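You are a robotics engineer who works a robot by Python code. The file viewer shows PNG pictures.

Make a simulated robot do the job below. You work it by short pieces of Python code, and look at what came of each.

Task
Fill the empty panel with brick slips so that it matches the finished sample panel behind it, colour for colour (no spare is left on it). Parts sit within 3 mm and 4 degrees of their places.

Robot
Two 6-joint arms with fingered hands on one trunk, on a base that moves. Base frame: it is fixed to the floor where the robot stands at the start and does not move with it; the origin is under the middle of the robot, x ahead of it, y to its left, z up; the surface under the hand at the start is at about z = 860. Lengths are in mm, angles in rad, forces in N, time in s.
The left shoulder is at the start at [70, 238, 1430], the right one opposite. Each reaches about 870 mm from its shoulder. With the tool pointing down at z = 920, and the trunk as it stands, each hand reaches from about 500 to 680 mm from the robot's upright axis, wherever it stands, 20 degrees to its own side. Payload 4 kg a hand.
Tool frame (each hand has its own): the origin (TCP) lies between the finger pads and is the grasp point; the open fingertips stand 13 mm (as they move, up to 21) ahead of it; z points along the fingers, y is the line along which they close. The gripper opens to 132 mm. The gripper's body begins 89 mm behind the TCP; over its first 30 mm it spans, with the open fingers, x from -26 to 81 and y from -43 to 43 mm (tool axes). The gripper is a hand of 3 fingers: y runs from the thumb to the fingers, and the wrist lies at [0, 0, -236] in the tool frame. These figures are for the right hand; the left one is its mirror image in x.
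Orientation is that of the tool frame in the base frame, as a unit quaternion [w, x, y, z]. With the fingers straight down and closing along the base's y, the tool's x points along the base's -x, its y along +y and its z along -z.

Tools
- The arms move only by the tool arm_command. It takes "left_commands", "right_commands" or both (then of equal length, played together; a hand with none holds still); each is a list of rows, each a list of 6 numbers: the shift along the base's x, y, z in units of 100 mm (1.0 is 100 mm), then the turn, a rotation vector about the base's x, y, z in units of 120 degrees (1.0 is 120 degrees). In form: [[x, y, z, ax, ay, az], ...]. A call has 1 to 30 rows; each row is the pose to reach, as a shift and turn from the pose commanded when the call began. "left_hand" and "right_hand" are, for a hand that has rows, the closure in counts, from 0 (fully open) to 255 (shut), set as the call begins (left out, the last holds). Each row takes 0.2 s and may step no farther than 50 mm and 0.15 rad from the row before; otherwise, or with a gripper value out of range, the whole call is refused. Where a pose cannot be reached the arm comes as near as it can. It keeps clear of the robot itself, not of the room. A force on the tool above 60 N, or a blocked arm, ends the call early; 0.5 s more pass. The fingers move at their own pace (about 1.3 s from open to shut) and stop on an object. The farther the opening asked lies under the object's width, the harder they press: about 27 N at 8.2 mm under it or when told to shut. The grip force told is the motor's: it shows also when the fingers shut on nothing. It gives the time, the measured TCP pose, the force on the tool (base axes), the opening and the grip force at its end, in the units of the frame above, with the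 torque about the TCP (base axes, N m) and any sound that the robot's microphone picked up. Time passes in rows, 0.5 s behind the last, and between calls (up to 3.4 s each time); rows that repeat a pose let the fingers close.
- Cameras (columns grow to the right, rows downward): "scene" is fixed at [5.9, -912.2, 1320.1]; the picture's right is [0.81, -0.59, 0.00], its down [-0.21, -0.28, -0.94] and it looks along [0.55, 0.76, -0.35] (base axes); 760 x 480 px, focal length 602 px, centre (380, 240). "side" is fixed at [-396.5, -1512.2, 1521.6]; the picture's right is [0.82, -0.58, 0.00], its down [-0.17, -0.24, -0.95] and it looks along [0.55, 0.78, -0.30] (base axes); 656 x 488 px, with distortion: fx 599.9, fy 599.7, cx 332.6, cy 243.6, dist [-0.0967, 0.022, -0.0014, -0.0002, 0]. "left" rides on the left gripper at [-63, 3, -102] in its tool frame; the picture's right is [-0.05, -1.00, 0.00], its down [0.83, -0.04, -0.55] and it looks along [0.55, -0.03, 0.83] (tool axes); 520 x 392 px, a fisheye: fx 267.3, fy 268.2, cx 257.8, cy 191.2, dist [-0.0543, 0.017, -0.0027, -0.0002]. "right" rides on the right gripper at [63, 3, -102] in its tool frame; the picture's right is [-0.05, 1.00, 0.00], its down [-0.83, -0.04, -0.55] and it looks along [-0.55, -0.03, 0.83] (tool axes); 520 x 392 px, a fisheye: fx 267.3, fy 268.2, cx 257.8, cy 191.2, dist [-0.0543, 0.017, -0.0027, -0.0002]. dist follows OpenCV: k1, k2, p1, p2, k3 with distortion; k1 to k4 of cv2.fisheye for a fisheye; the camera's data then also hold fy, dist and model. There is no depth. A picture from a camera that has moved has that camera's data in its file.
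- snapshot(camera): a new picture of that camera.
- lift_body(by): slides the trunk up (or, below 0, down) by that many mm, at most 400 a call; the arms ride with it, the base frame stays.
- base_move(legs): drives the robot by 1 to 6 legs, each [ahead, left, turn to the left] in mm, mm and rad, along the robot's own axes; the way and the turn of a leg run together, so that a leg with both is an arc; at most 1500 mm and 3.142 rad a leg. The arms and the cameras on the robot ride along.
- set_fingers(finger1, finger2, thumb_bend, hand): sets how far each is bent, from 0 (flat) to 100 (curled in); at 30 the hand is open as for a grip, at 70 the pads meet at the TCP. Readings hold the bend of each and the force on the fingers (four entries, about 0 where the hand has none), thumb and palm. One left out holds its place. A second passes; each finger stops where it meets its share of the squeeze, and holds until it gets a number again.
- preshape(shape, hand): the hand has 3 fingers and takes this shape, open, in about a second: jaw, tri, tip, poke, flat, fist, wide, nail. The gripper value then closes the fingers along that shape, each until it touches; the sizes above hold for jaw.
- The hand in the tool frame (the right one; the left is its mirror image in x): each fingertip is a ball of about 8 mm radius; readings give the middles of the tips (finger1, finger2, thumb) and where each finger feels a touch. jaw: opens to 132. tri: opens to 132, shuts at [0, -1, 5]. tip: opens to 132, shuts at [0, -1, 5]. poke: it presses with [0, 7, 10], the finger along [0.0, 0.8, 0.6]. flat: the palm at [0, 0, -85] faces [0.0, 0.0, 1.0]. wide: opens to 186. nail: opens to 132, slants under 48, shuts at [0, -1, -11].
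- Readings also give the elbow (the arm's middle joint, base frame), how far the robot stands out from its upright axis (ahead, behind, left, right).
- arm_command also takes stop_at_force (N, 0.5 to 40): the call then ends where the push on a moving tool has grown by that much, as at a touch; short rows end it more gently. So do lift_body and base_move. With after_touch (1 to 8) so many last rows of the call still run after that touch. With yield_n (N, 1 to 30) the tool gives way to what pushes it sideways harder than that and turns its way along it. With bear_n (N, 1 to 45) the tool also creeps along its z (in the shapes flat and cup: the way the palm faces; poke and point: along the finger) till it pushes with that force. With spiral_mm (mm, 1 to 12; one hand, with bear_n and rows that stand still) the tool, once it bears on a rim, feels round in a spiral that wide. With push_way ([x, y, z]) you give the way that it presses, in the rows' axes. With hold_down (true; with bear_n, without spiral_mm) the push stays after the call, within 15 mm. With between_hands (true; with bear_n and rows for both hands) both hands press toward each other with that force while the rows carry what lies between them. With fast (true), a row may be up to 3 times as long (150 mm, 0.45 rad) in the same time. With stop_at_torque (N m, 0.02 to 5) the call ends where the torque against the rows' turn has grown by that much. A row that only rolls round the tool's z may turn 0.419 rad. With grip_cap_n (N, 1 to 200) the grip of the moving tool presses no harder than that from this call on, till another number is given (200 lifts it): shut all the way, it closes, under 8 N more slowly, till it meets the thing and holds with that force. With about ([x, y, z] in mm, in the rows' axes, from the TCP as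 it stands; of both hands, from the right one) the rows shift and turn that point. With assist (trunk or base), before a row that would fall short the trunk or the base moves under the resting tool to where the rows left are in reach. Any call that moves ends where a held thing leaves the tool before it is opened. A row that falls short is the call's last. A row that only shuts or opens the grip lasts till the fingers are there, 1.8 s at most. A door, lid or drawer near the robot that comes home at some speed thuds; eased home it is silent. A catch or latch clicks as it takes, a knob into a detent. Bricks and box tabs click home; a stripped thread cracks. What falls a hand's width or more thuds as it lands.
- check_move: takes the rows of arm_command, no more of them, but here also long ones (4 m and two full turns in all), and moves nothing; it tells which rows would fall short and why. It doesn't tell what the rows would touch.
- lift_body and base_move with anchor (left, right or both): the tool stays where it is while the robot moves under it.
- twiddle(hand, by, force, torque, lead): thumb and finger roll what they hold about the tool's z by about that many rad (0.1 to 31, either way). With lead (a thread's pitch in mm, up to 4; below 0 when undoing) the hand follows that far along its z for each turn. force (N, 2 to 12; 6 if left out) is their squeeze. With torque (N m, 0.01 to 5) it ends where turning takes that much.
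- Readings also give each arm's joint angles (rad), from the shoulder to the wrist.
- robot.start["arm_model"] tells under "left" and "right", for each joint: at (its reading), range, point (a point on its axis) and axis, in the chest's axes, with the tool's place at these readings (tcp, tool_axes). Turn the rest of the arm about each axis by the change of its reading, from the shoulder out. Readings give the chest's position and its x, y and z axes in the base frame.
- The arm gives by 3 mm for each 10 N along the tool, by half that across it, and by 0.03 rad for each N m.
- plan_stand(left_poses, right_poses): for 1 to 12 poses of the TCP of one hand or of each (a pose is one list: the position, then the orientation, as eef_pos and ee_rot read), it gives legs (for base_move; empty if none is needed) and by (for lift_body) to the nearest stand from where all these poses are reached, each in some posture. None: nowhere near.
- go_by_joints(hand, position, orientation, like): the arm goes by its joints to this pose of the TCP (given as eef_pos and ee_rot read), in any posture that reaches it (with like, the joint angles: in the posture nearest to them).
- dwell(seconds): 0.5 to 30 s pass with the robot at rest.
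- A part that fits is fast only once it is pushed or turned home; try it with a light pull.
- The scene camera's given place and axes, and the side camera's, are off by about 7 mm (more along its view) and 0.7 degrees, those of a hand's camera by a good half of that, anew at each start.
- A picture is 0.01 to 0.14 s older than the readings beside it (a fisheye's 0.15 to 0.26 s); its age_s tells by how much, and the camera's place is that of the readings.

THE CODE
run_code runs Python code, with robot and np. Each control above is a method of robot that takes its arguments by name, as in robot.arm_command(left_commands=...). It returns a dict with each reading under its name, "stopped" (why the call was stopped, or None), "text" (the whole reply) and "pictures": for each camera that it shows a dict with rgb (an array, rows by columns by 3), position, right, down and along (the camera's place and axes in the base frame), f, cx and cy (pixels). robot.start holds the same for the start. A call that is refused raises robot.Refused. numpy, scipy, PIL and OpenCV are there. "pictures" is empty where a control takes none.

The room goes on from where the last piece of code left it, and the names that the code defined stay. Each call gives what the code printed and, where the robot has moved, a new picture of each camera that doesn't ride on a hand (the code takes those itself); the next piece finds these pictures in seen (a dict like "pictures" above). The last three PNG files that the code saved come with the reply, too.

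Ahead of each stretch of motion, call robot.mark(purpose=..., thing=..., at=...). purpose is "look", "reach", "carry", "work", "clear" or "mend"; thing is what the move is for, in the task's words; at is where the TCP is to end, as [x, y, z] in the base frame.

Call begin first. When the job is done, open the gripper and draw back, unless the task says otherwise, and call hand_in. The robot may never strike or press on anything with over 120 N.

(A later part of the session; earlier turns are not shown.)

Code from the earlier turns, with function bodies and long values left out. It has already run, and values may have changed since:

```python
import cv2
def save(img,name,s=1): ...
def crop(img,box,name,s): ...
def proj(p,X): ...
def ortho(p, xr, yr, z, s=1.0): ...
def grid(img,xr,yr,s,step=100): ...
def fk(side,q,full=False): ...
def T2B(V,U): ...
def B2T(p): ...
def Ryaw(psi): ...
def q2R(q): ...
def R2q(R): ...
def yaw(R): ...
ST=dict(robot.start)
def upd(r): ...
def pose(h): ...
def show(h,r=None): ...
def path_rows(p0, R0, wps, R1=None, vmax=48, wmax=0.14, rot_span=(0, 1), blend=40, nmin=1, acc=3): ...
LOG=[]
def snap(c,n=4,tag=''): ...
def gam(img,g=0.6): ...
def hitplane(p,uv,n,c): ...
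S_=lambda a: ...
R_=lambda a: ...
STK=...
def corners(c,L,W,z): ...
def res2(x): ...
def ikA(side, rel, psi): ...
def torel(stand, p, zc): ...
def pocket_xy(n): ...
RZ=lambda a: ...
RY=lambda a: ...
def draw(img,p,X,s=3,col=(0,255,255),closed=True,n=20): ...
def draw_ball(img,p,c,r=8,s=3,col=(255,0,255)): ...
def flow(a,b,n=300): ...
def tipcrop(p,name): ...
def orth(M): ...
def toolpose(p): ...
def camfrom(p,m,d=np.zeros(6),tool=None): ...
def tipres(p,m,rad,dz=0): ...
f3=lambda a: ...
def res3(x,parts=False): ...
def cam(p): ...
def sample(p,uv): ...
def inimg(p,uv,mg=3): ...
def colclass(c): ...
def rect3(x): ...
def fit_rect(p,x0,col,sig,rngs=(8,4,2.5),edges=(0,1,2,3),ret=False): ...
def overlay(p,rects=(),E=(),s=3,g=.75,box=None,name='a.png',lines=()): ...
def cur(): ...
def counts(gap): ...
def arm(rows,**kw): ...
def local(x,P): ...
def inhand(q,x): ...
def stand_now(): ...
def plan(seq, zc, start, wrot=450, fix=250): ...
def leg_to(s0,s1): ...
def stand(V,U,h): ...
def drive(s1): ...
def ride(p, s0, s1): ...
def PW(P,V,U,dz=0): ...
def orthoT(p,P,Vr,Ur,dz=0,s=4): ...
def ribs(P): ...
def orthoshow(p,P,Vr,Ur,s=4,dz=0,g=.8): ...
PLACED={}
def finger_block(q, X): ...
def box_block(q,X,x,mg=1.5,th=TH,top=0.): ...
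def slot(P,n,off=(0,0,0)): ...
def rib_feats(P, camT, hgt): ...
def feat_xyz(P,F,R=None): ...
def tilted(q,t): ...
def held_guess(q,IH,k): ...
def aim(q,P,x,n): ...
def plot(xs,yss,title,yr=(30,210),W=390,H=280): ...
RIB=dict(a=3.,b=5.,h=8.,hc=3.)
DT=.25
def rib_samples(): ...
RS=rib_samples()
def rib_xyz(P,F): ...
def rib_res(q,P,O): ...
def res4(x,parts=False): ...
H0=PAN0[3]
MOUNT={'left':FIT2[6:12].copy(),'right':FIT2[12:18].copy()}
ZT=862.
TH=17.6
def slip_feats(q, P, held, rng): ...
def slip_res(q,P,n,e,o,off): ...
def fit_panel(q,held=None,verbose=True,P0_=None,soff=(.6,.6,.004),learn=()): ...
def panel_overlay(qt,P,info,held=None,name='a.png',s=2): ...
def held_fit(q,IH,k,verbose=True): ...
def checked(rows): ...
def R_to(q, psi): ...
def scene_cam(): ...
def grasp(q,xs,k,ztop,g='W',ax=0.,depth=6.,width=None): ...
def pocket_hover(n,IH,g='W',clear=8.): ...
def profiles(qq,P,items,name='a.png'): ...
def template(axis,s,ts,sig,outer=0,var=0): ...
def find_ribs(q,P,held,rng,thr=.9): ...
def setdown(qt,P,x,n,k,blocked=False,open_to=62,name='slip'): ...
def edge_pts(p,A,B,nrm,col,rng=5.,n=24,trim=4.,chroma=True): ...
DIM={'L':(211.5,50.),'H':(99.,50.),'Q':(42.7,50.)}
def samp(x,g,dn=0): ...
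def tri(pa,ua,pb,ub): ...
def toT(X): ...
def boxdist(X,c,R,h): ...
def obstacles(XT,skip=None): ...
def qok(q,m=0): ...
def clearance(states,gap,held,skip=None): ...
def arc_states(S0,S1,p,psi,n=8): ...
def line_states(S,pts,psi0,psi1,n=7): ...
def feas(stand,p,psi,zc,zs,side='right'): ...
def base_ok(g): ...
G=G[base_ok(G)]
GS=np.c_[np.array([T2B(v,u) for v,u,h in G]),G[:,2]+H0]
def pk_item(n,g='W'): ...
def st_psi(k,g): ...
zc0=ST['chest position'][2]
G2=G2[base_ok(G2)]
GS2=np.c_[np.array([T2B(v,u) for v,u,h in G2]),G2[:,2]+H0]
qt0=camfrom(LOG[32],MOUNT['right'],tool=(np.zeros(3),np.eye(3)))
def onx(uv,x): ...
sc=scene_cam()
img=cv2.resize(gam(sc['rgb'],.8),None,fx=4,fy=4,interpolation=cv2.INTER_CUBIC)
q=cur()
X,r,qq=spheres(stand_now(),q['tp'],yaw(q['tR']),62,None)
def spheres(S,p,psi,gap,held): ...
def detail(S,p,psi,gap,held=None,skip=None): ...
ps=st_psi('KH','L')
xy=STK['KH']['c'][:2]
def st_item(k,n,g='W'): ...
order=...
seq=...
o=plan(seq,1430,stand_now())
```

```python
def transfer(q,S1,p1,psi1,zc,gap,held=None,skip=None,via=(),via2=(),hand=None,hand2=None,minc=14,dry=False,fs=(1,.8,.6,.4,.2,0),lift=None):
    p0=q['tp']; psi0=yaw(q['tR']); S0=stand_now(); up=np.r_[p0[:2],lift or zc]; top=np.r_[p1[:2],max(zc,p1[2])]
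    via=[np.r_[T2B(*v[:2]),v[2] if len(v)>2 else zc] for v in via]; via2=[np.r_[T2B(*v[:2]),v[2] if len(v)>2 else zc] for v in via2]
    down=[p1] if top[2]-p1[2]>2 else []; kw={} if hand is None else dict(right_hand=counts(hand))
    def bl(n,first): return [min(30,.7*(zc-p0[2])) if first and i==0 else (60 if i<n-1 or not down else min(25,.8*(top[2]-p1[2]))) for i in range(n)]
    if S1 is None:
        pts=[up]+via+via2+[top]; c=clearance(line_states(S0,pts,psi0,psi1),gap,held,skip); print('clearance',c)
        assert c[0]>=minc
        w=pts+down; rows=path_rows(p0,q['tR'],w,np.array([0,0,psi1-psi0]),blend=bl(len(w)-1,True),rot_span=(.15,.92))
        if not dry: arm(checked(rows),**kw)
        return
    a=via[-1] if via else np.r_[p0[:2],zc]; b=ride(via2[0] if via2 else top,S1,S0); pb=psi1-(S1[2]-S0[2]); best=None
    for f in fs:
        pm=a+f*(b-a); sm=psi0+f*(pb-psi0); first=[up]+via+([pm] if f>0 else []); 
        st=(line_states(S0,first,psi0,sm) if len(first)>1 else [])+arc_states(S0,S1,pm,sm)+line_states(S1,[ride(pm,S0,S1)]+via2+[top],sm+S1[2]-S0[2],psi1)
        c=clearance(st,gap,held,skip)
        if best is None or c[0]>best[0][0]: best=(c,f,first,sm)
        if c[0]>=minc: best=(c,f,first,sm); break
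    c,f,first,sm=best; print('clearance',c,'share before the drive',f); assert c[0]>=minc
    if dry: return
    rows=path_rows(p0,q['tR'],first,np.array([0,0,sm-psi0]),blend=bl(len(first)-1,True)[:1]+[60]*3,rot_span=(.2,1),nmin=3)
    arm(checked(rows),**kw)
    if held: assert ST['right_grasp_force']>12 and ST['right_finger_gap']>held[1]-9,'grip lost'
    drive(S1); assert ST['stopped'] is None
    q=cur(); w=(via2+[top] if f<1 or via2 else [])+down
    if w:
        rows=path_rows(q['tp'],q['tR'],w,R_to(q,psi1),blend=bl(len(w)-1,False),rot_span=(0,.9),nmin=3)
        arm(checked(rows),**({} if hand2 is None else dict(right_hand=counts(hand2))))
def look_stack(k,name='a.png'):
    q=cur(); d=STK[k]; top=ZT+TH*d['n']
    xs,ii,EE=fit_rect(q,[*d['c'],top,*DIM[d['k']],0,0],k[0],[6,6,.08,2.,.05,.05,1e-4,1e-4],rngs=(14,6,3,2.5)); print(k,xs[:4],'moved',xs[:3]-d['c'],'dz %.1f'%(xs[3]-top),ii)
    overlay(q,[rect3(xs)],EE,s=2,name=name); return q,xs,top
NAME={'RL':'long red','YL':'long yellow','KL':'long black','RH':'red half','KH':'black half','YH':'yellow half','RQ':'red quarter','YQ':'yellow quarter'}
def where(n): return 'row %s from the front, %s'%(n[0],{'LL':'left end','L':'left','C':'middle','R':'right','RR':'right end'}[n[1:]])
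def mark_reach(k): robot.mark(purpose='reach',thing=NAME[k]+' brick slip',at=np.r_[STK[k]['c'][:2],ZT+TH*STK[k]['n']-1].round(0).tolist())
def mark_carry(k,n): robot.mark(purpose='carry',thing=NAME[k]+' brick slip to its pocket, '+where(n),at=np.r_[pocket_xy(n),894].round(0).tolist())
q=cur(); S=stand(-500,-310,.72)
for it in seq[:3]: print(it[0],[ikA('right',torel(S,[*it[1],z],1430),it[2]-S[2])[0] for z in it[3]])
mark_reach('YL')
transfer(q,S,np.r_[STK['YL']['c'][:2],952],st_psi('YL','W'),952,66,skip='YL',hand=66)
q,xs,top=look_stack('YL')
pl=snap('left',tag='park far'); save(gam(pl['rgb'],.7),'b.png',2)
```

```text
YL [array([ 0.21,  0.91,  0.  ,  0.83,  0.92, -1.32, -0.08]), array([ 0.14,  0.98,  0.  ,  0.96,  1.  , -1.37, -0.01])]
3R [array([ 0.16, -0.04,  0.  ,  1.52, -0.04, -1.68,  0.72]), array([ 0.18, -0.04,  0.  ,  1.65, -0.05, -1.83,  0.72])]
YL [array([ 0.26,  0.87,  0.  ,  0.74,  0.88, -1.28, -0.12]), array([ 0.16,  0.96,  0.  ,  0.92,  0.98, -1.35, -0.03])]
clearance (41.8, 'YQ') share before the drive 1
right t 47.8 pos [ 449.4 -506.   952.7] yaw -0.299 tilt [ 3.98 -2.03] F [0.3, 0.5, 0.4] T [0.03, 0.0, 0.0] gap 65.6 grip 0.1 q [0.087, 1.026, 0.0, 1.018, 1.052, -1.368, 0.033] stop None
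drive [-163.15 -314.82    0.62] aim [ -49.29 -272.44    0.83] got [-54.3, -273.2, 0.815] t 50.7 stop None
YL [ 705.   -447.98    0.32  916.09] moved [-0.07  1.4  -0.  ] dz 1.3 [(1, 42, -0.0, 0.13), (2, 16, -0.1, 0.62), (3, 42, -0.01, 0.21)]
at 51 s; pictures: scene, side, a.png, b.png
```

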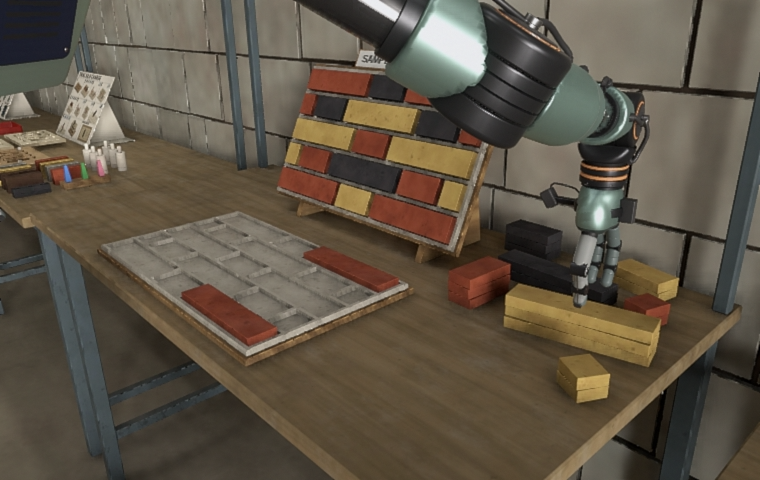

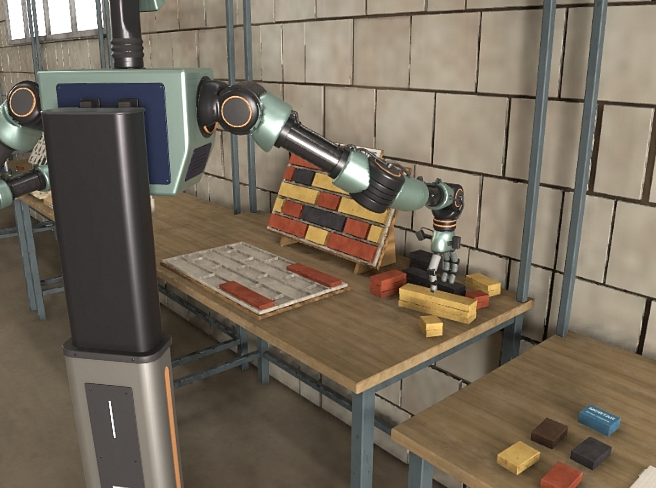

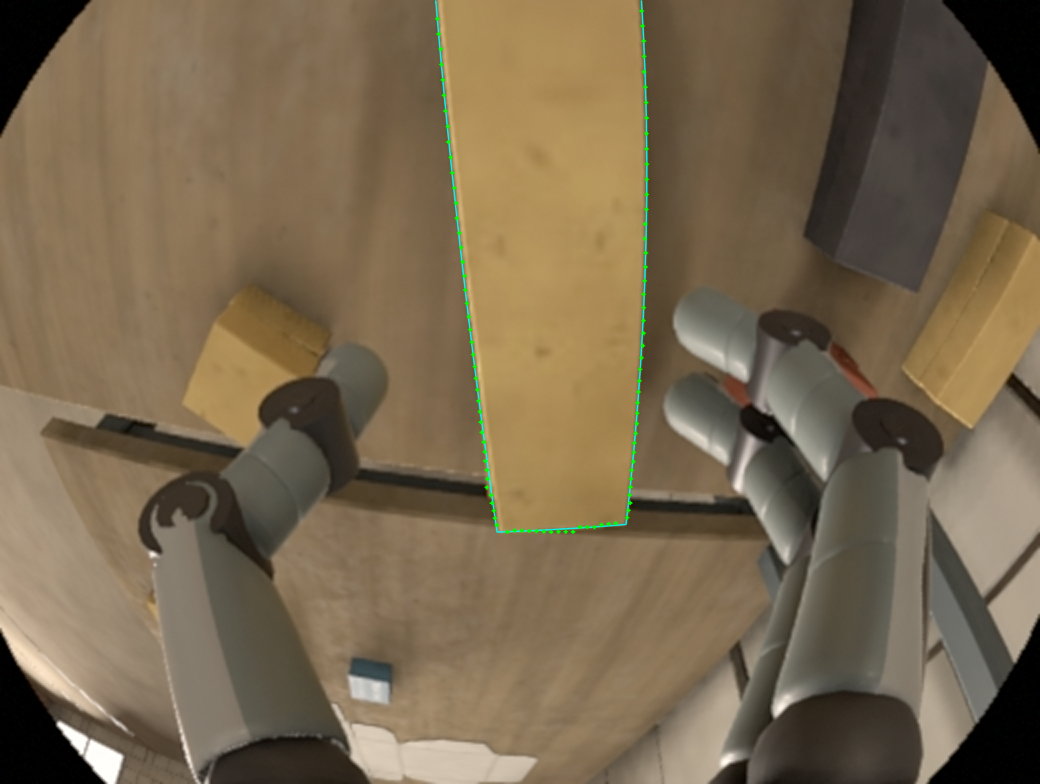

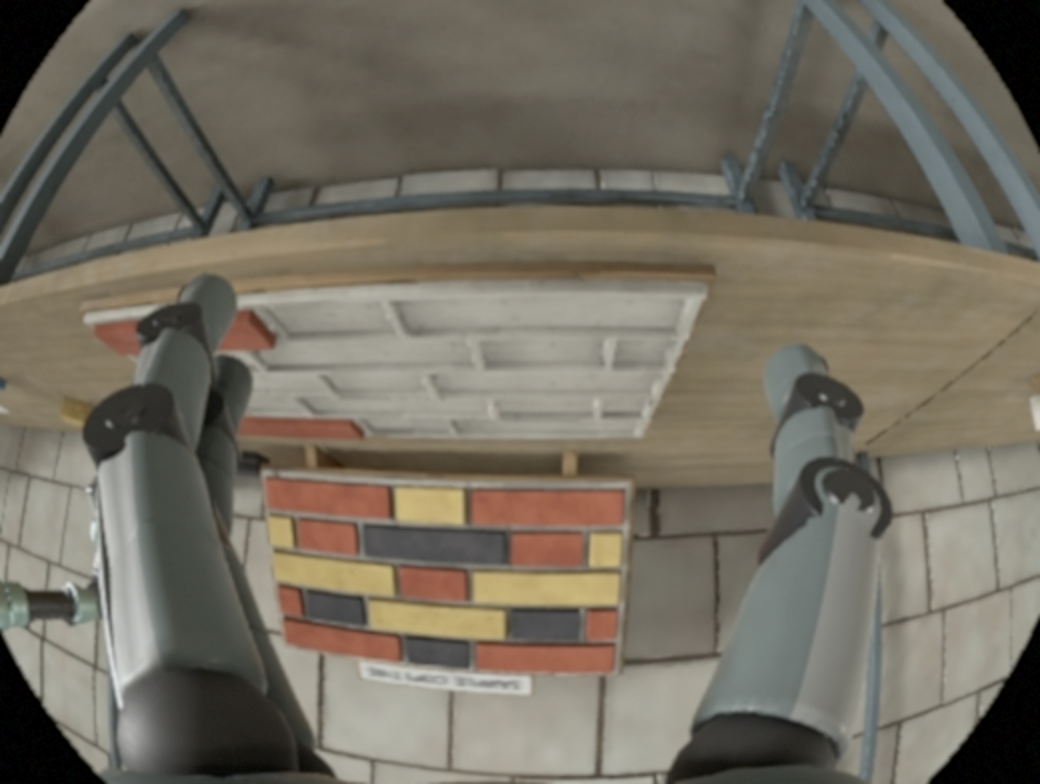

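```python
pl=snap('left',10,tag='park far'); cl=cam(pl)
crop(gam(pl['rgb'],.6),(110,200,340,260),'b.png',6.5)
save(grid(gam(ortho(cl,(550,1050),(-350,550),ZT+1,1.4),.6),(550,1050),(-350,550),1.4),'c.png')
qg,xg,Eg,IH=grasp(q,xs,'YL',top); overlay(qg,[rect3(xg)],Eg,s=2)
```

```text
grasp shift [  3.29  15.13 -38.39] 0.015
right t 51.8 pos [ 704.1 -447.   915.4] yaw 0.324 tilt [-2.79 -0.46] F [-0.2, 0.6, 0.0] T [0.01, 0.02, 0.01] gap 65.6 grip 0.1 q [0.211, 0.906, 0.0, 0.871, 0.913, -1.339, -0.052] stop None
right t 53.9 pos [ 704.6 -447.2  915.1] yaw 0.324 tilt [-2.79 -0.46] F [-0.1, -0.2, 0.5] T [-0.03, -0.02, 0.01] gap 45.1 grip 27.1 q [0.211, 0.908, 0.0, 0.869, 0.913, -1.339, -0.054] stop None
in hand [-1.92  0.17 -0.47] yaw 0.0032 [(1, 44, 0.01, 0.24), (2, 16, -0.02, 0.32), (3, 42, 0.01, 0.31)] tips [[11.8, 30.4, 5.0], [-12.3, 30.7, 4.6], [0.2, -30.2, 2.6]] [12.4, 12.4, 0.0, 0.1, 24.8, 0.1]
at 54 s; pictures: scene, side, b.png, c.png, a.png
```

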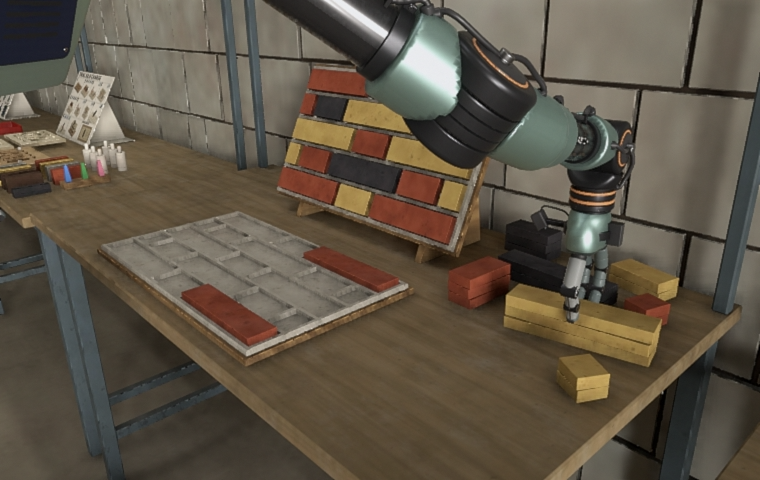

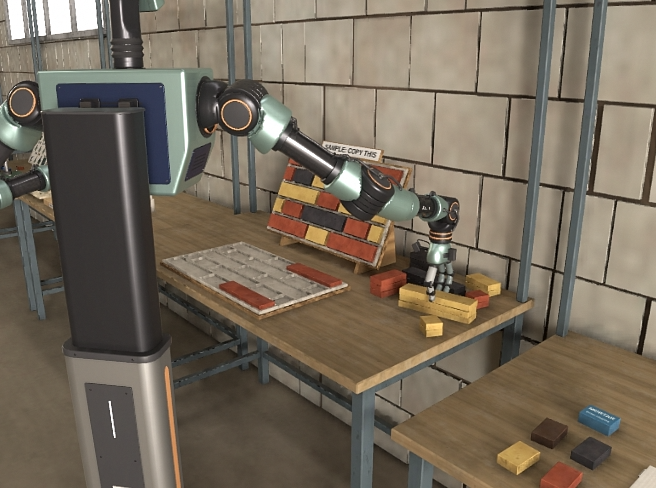

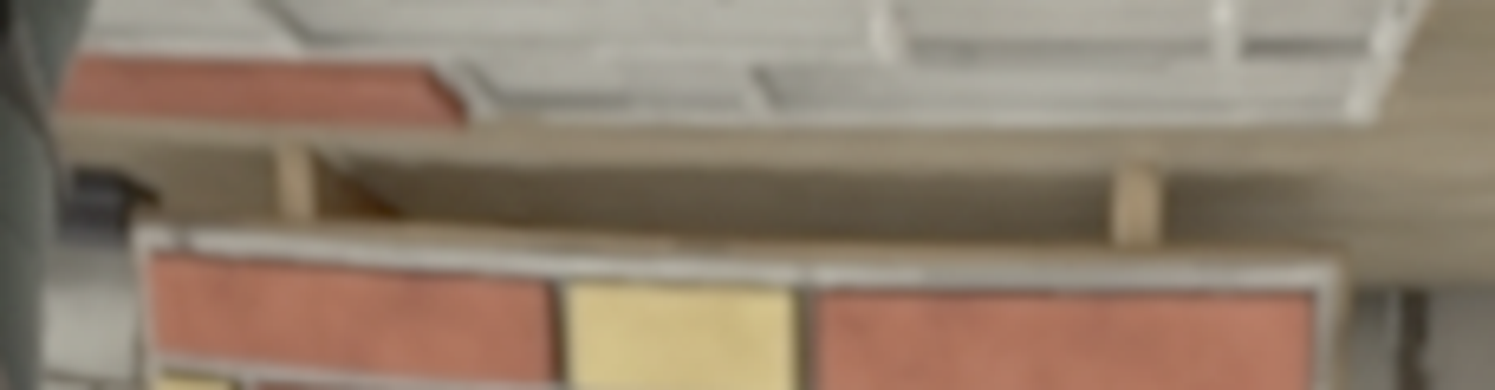

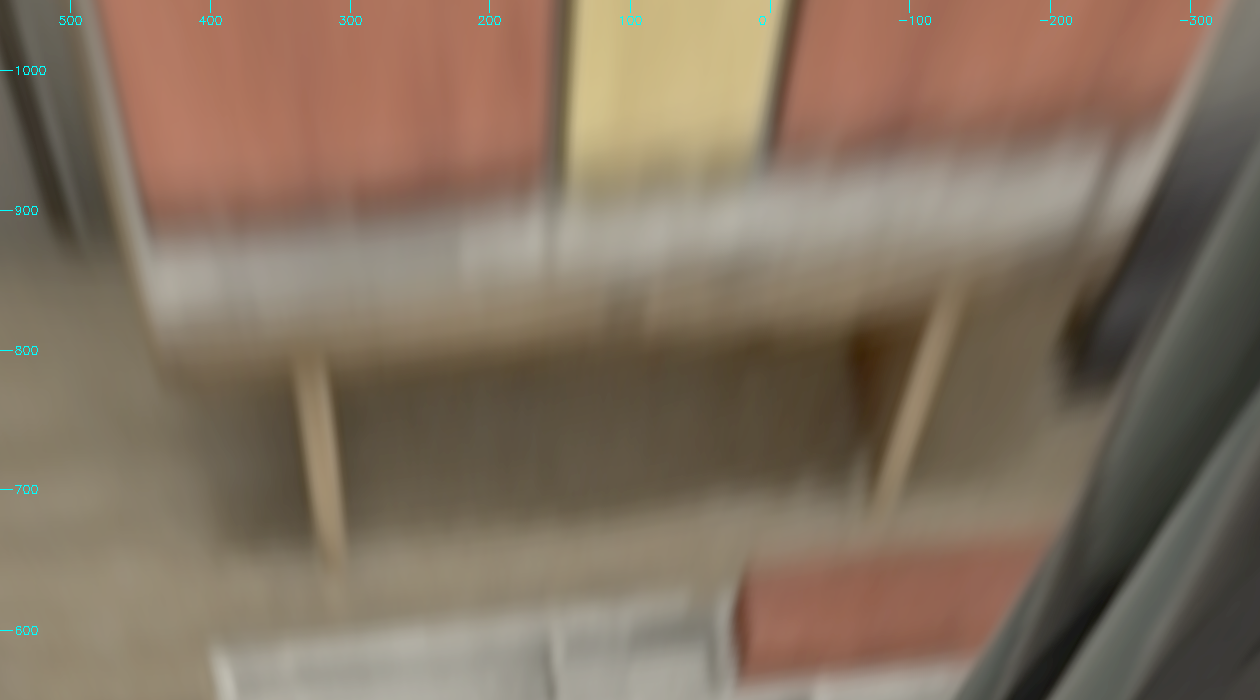

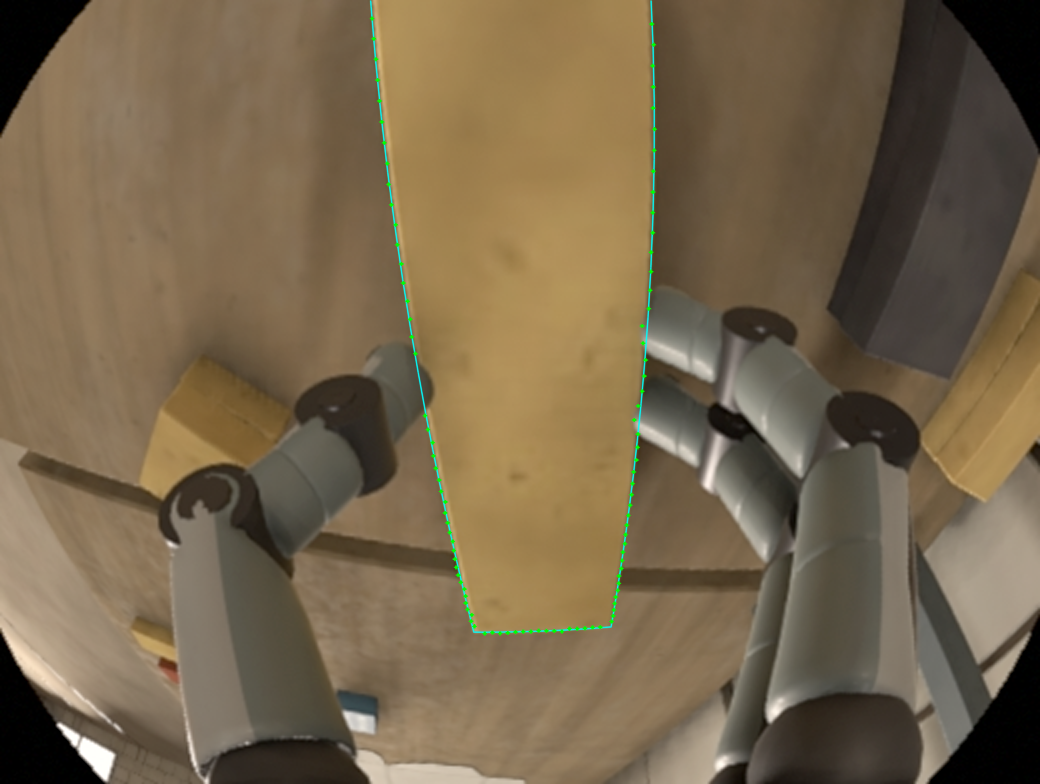

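```python
def to_pocket(qg,k,n,g,S1=None,blocked=False,zc=950,**kw):
    global STK
    STK[k]['n']-=1
    tgt,psi=pocket_hover(n,IH,g,clear=14. if blocked else 7.)
    L,W=DIM[k[1]]; held=(L,W) if g=='W' else (W,L)
    mark_carry(k,n)
    try: transfer(qg,S1,tgt,psi,zc,held[1]-5,held,**kw)
    except AssertionError:
        if np.linalg.norm(np.array(ST['right_eef_pos'])-qg['tp'])<6: STK[k]['n']+=1
        raise
    return look_pocket(k,n)
def look_pocket(k,n):
    q=cur(); P,qt,info=fit_panel(q,held_guess(q,IH,k)); x,E=held_fit(qt,IH,k); d,dyaw=aim(qt,P,x,n); print('aim',d,'%.4f'%dyaw,'underside %.1f'%(x[3]-TH-P[2]))
    panel_overlay(qt,P,info,x,s=2,name='b.png'); return qt,P,x,info
def sound(info,qt): return info['sd'][:2].max()<.8 and info['sd'][2]<1.0
qt,P,x,info=to_pocket(qg,'YL','3R','W',zc=952)
if sound(info,qt): ok=setdown(qt,P,x,'3R','YL',open_to=66,name='long yellow brick slip in its pocket')
```

```text
clearance (18.2, 'RH')
right t 57.4 pos [432.2 -76.6 903.9] yaw 0.110 tilt [ 1.8  -6.98] F [-0.3, 0.4, -4.9] T [0.02, 0.0, -0.03] gap 45.1 grip 27.0 q [0.175, -0.061, 0.0, 1.56, -0.068, -1.735, 0.709] stop None
panel dV,dU [ 0.27 -0.74] dz -0.26 dyaw -0.0003 tilt [0.06 0.03] sd [0.8  0.25 0.36] ribs 0 7 slip pts 30 med [0.18, 0.05]
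held in hand [-3.26  0.38  0.84] was [-1.92  0.17 -0.47] yaw in hand 0.0026 pitch,roll [-0.17 -1.21] [(1, 43, 0.01, 0.1), (2, 16, 0.03, 0.29), (3, 42, -0.01, 0.09)]
aim [-0.56  0.32] -0.0040 underside 6.4
set: shift [-0.56  0.32] -0.0040 dz -11.9 underside then -5.4 over the ribs
right t 58.5 pos [430.4 -76.  894.4] yaw 0.108 tilt [ 3.13 -5.5 ] F [0.9, 0.6, 2.0] T [-0.02, -0.05, -0.06] gap 45.1 grip 27.1 q [0.173, -0.063, 0.0, 1.529, -0.068, -1.7, 0.71] stop None
panel dV,dU [-0.83  0.65] dz 0.82 dyaw -0.0026 tilt [ 1.53 -0.73] sd [0.82 0.22 0.33] ribs 0 8 slip pts 24 med [0.51, 0.22]
held in hand [-2.46  0.24  0.09] was [-1.92  0.17 -0.47] yaw in hand 0.0027 pitch,roll [-19.76  -5.68] [(1, 42, -0.02, 0.11), (2, 16, -0.03, 0.12), (3, 42, 0.0, 0.1)]
left over [-0.09  1.19] -0.0043 underside -3.9
right t 60.1 pos [430.8 -76.4 894.7] yaw 0.110 tilt [ 1.8  -6.98] F [-0.7, 0.7, -0.2] T [0.01, 0.0, 0.03] gap 65.0 grip 0.1 q [0.175, -0.061, 0.0, 1.527, -0.066, -1.702, 0.71] stop None
panel dV,dU [-1.16  0.36] dz 2.30 dyaw -0.0018 tilt [ 0.53 -0.04] sd [0.8  0.21 0.23] ribs 0 9 slip pts 71 med [0.24, 0.35]
laid 3R [-0.   -0.21  0.  ] 0.0015
  own fit dz 0.7 [0.03 1.07] [(1, 44, -0.04, 0.19), (2, 16, -0.06, 0.15), (3, 44, -0.02, 0.12)]
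at 60 s; pictures: scene, side, b.png, a.png
```

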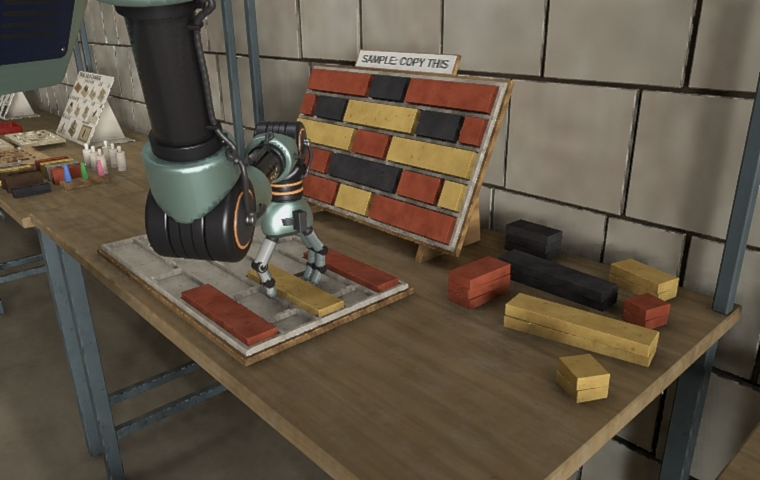

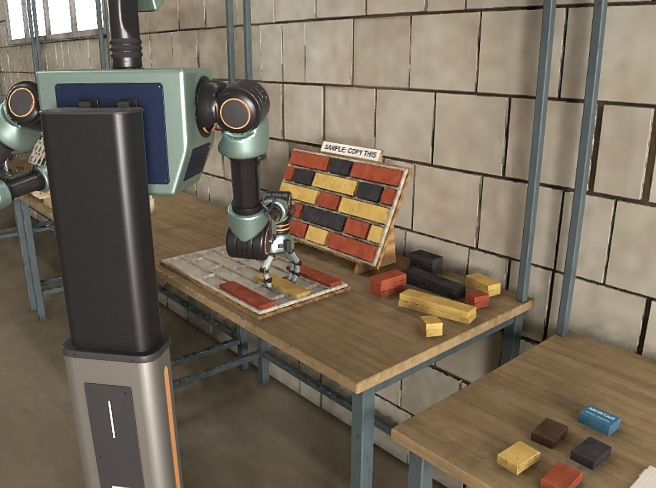

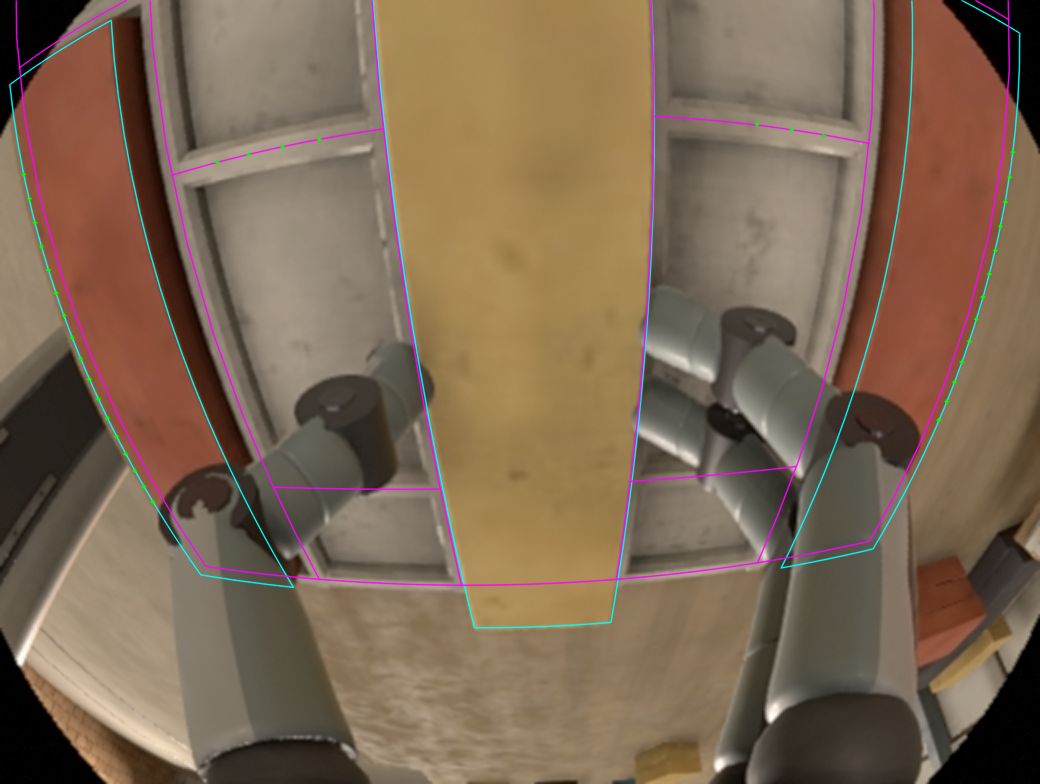

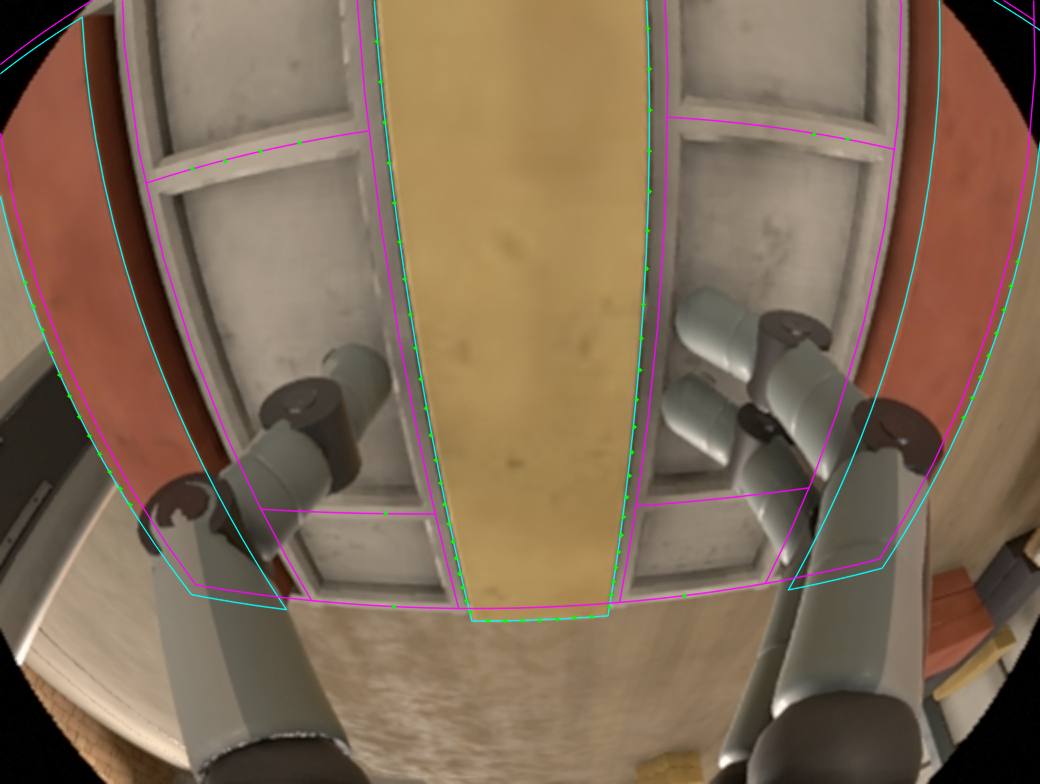

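```python
def find_ribs(q,P,held,rng,thr=.9):
    X=rib_xyz(P,RS); u0=proj(q,X); ok=inimg(q,u0,6)&(np.linalg.norm(X-q['position'],axis=1)<340)
    if 'tips' in q: ok&=~finger_block(q,X)
    F=RS[ok]; X=X[ok]; boxes=([held] if held is not None else [])+[slot(P,n,o) for n,o in PLACED.items()]
    AX=RZ(P[3]).T; N=AX[F[:,2].astype(int)]; T=AX[1-F[:,2].astype(int)]; D=q['position']-X; S=(D*N).sum(1)/D[:,2]
    lo=-8.5+np.minimum(0,8*S)+np.maximum(0,np.minimum(2,3*S)); hi=8.5+np.maximum(0,8*S)+np.minimum(0,np.maximum(-2,3*S))
    def free(lo,hi):
        ok=abs(S)<2.3
        for f in np.linspace(0,1,5):
            for e in(-3,3):
                Y=X+N*(lo+f*(hi-lo))[:,None]+T*e; ok&=inimg(q,proj(q,Y),2)
                if 'tips' in q: ok&=~finger_block(q,Y)
                for x in boxes: ok&=~box_block(q,Y,x,mg=1.,th=TH if x is held else TH-RIB['h']+2)
        return ok
    ok=free(lo,hi); lo2=np.where(S>0,-.8,lo-2); hi2=np.where(S>0,hi+2,.8); ok2=free(lo2,hi2)&~ok&(abs(S)>.45)&((F[:,2]==0)|(S>0))
    lo=np.where(ok2,lo2,lo); hi=np.where(ok2,hi2,hi); out=[]
    for i in np.where(ok|ok2)[0]:
        uu=proj(q,[X[i],X[i]+N[i],X[i]+T[i]]); tg=uu[2]-uu[0]; tg/=np.linalg.norm(tg); nn=np.array([-tg[1],tg[0]]); sc=(uu[1]-uu[0])@nn; nn*=np.sign(sc); sc=abs(sc)
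        tw=np.arange(lo[i],hi[i],DT); k=int(rng/DT); ta=lo[i]+DT*np.arange(-k,len(tw)+k)
        Y=X[i]+ta[None,:,None]*N[i]+np.linspace(-3,3,5)[:,None,None]*T[i]
        rgb=sample(q,proj(q,Y.reshape(-1,3))).reshape(5,-1,3).mean(0); pr=rgb.mean(1)
        Wn=np.lib.stride_tricks.sliding_window_view(pr,len(tw)); Wn=Wn-Wn.mean(1,keepdims=True); Wn=Wn/(np.linalg.norm(Wn,axis=1,keepdims=True)+1e-6); c=None
        for var in range(3):
            tm=template(int(F[i,2]),S[i],tw,.85/sc,F[i,3],var); tm=tm-tm.mean(); cc=Wn@tm/np.linalg.norm(tm)
            if c is None or cc.max()>c.max(): c=cc
        j=int(c.argmax())
        if c[j]<(thr if ok[i] else .965) or j in(0,len(c)-1): continue
        w=rgb[j:j+len(tw)]
        if ok2[i] and (w[:,0]/(w[:,2]+4)).max()>2.1: continue
        dd=(c[j-1]-c[j+1])/(2*(c[j-1]-2*c[j]+c[j+1])); t=(j+dd-k)*DT
        out.append(np.r_[F[i],proj(q,X[i]+t*N[i])[0],nn,c[j],t,S[i]])
    return np.array(out).reshape(-1,11)
q=cur(); P,qt,info=fit_panel(q,None,learn=('3R',)); print(info['offs']); PLACED['3R']=tuple(info['offs']['3R']*[1,.7,1])
def fetch(k,g,S1=None,zc=950,gap=66,gap0=None,depth=6.8,**kw):
    q=cur(); mark_reach(k); zh=ZT+TH*STK[k]['n']+38
    if S1 is not None and zc-zh<30: zh=zc
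    transfer(q,S1,np.r_[STK[k]['c'][:2],min(zh,zc)],st_psi(k,g),zc,max(gap,ST['right_finger_gap']),skip=k,**kw)
    return look_stack(k)
def take(k,g,q,xs,top,depth=6.8,**kw):
    global IH
    qg,xg,Eg,IH=grasp(q,xs,k,top,g,depth=depth,**kw); overlay(qg,[rect3(xg)],Eg,s=2); return qg
q,xs,top=fetch('YL','W',zc=945)
qg=take('YL','W',q,xs,top)
qt,P,x,info=to_pocket(qg,'YL','3L','W',stand(-470,-230,1.0),zc=950)
```

```text
panel dV,dU [-1.21  0.41] dz 2.30 dyaw -0.0015 tilt [ 0.64 -0.09] sd [0.81 0.21 0.23] ribs 0 9 slip pts 72 med [0.2, 0.35]
{'1R': array([-0.03, -0.31, -0.01]), '3R': array([ 0.02, -0.18,  0.  ]), '5R': array([-1.02,  0.65, -0.  ])}
clearance (21.2, 'RH')
right t 63.7 pos [ 706.2 -448.4  931.2] yaw 0.318 tilt [ 1.62 -1.17] F [0.7, 0.3, -0.4] T [0.01, 0.0, 0.01] gap 65.4 grip 0.0 q [0.188, 0.939, 0.0, 0.925, 0.939, -1.368, -0.017] stop None
YL [ 704.66 -445.34    0.28  898.09] moved [-0.42  4.04 -0.04] dz 0.9 [(1, 44, -0.03, 0.22), (2, 16, -0.04, 0.71), (3, 45, -0.03, 0.35)]
grasp shift [ -2.05   2.54 -36.28] -0.035
right t 65.0 pos [ 701.9 -446.5  896.5] yaw 0.278 tilt [0. 0.] F [0.8, -0.6, -0.8] T [0.01, 0.02, 0.01] gap 65.4 grip 0.2 q [0.251, 0.864, 0.0, 0.789, 0.871, -1.299, -0.052] stop None
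right t 66.3 pos [ 702.1 -446.2  896. ] yaw 0.281 tilt [2.8 0.4] F [0.0, 0.2, -0.5] T [-0.01, -0.11, 0.01] gap 45.2 grip 26.5 q [0.248, 0.864, 0.0, 0.794, 0.871, -1.297, -0.051] stop None
in hand [-2.9  0.6 -2.2] yaw 0.0014 [(1, 44, -0.05, 0.2), (2, 16, 0.08, 0.14), (3, 43, 0.05, 0.26)] tips [[12.7, 30.9, 4.5], [-12.7, 30.4, 5.3], [-0.8, -30.0, 2.8]] [12.2, 13.1, 0.1, 0.0, 25.1, 0.1]
clearance (16.2, 'RH') share before the drive 1
right t 70.1 pos [481.5  35.  950.9] yaw -0.183 tilt [ 6.91 -2.05] F [0.3, -0.7, -3.5] T [0.03, -0.02, -0.03] gap 45.2 grip 26.5 q [0.579, -0.127, 0.0, 1.11, -0.113, -1.686, 1.058] stop None
drive [83.87 26.48  0.29] aim [ -28.13 -189.66    1.11] got [-22.4, -188.0, 1.113] t 72.1 stop None
right t 73.2 pos [394.8 260.4 901.3] yaw 0.110 tilt [ 7.14 -1.02] F [-0.1, 1.0, -3.8] T [-0.03, -0.05, -0.01] gap 45.2 grip 27.1 q [0.595, -0.119, 0.0, 0.927, -0.103, -1.52, 1.072] stop None
panel dV,dU [-0.72 -0.77] dz 0.70 dyaw -0.0022 tilt [ 0.85 -0.95] sd [0.23 0.18 0.09] ribs 37 7 slip pts 0 med [0.2]
held in hand [-3.82  0.74 -0.95] was [-2.9  0.6 -2.2] yaw in hand -0.0002 pitch,roll [11.39 -3.35] [(1, 45, 0.02, 0.1), (2, 16, -0.03, 0.15), (3, 43, -0.02, 0.08)]
aim [-0.77 -1.24] -0.0022 underside 3.7
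at 73 s; pictures: scene, side, a.png, b.png
```

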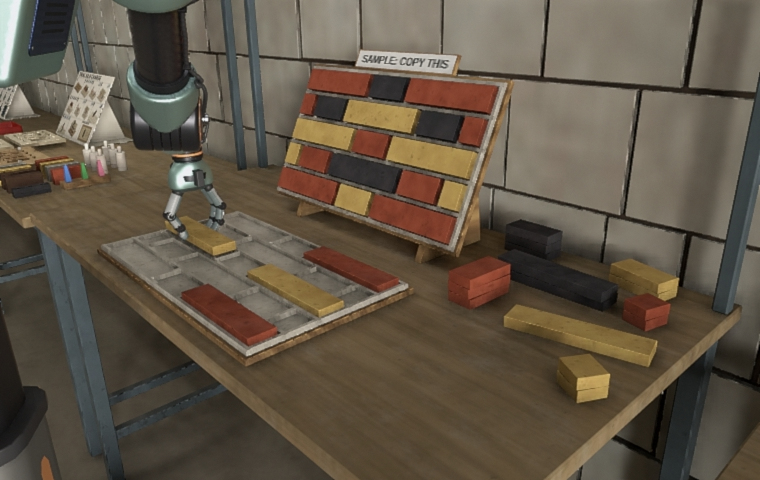

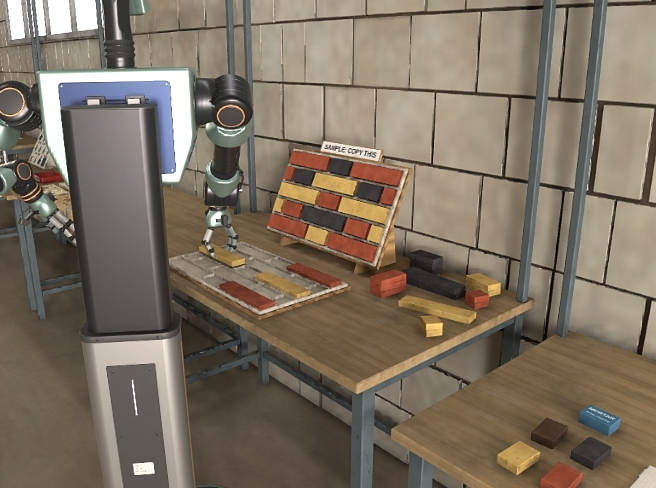

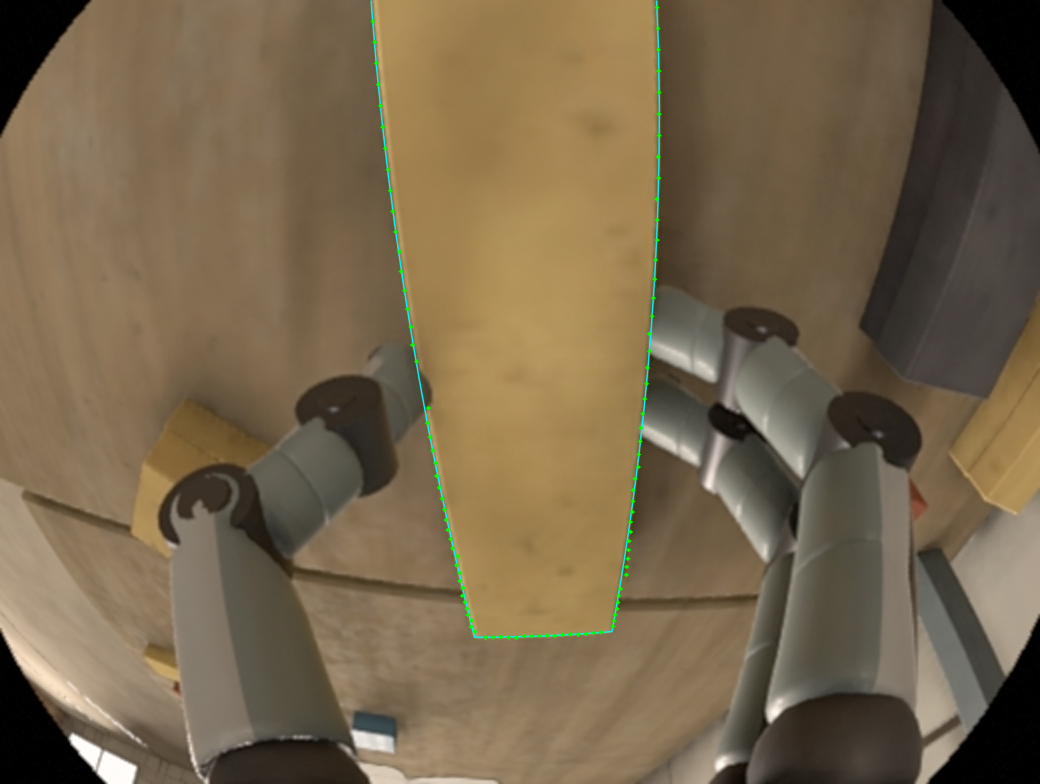

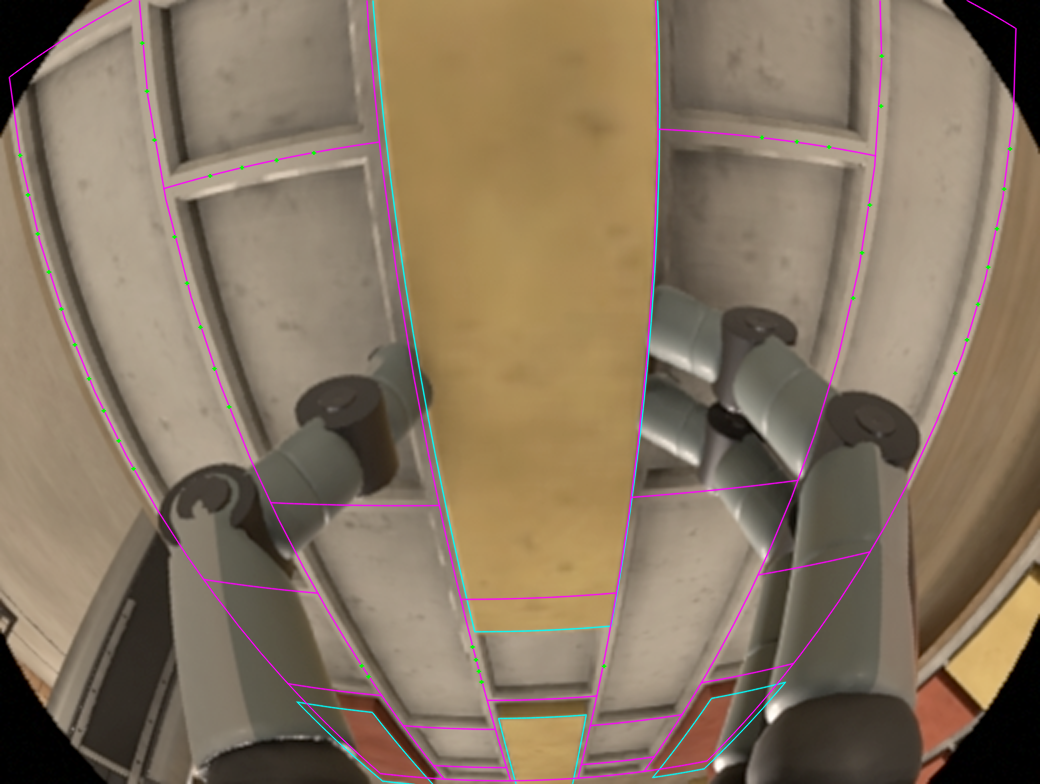

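```python
IH=(IH[0]+[.6,0,0],IH[1]); x,E=held_fit(qt,IH,'YL')
ok=setdown(qt,P,x,'3L','YL',open_to=66,name='long yellow brick slip in its pocket')
pl=snap('left',6,tag='park 3L'); save(gam(pl['rgb'],.7),'c.png',2)
```

```text
held in hand [-3.81  0.74 -0.96] was [-2.3  0.6 -2.2] yaw in hand -0.0002 pitch,roll [11.34 -3.35] [(1, 45, 0.02, 0.11), (2, 16, -0.03, 0.15), (3, 43, -0.02, 0.09)]
set: shift [-0.7  -1.83] -0.0021 dz -6.6 underside then -2.9 over the ribs
right t 74.1 pos [395.3 258.7 894.4] yaw 0.110 tilt [ 7.14 -1.02] F [0.4, 1.2, -2.4] T [-0.01, -0.05, -0.03] gap 45.0 grip 26.9 q [0.59, -0.115, 0.0, 0.915, -0.103, -1.503, 1.072] stop None
panel dV,dU [0.6  0.24] dz 0.39 dyaw -0.0021 tilt [ 1.27 -0.91] sd [0.21 0.18 0.09] ribs 35 7 slip pts 0 med [0.23]
held in hand [-4.04  0.73 -1.01] was [-2.3  0.6 -2.2] yaw in hand 0.0002 pitch,roll [-1.73 -2.99] [(1, 45, -0.0, 0.12), (2, 16, 0.06, 0.15), (3, 43, -0.0, 0.1)]
left over [0.31 1.07] -0.0034 underside -2.2
right t 75.4 pos [395.1 258.5 894.2] yaw 0.110 tilt [ 7.14 -1.02] F [0.5, -0.2, -0.3] T [0.02, 0.03, 0.01] gap 65.5 grip 0.1 q [0.59, -0.117, 0.0, 0.913, -0.103, -1.503, 1.072] stop None
panel dV,dU [0.53 0.38] dz 1.68 dyaw -0.0015 tilt [ 1.96 -1.28] sd [0.22 0.19 0.09] ribs 38 6 slip pts 51 med [0.19, 0.1]
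laid 3L [-1.11 -0.18  0.  ] 0.0018
  own fit dz -0.0 [-1.09 -0.23] [(1, 44, 0.03, 0.13), (2, 16, -0.01, 0.05), (3, 45, -0.02, 0.14)]
at 75 s; pictures: scene, side, a.png, c.png
```

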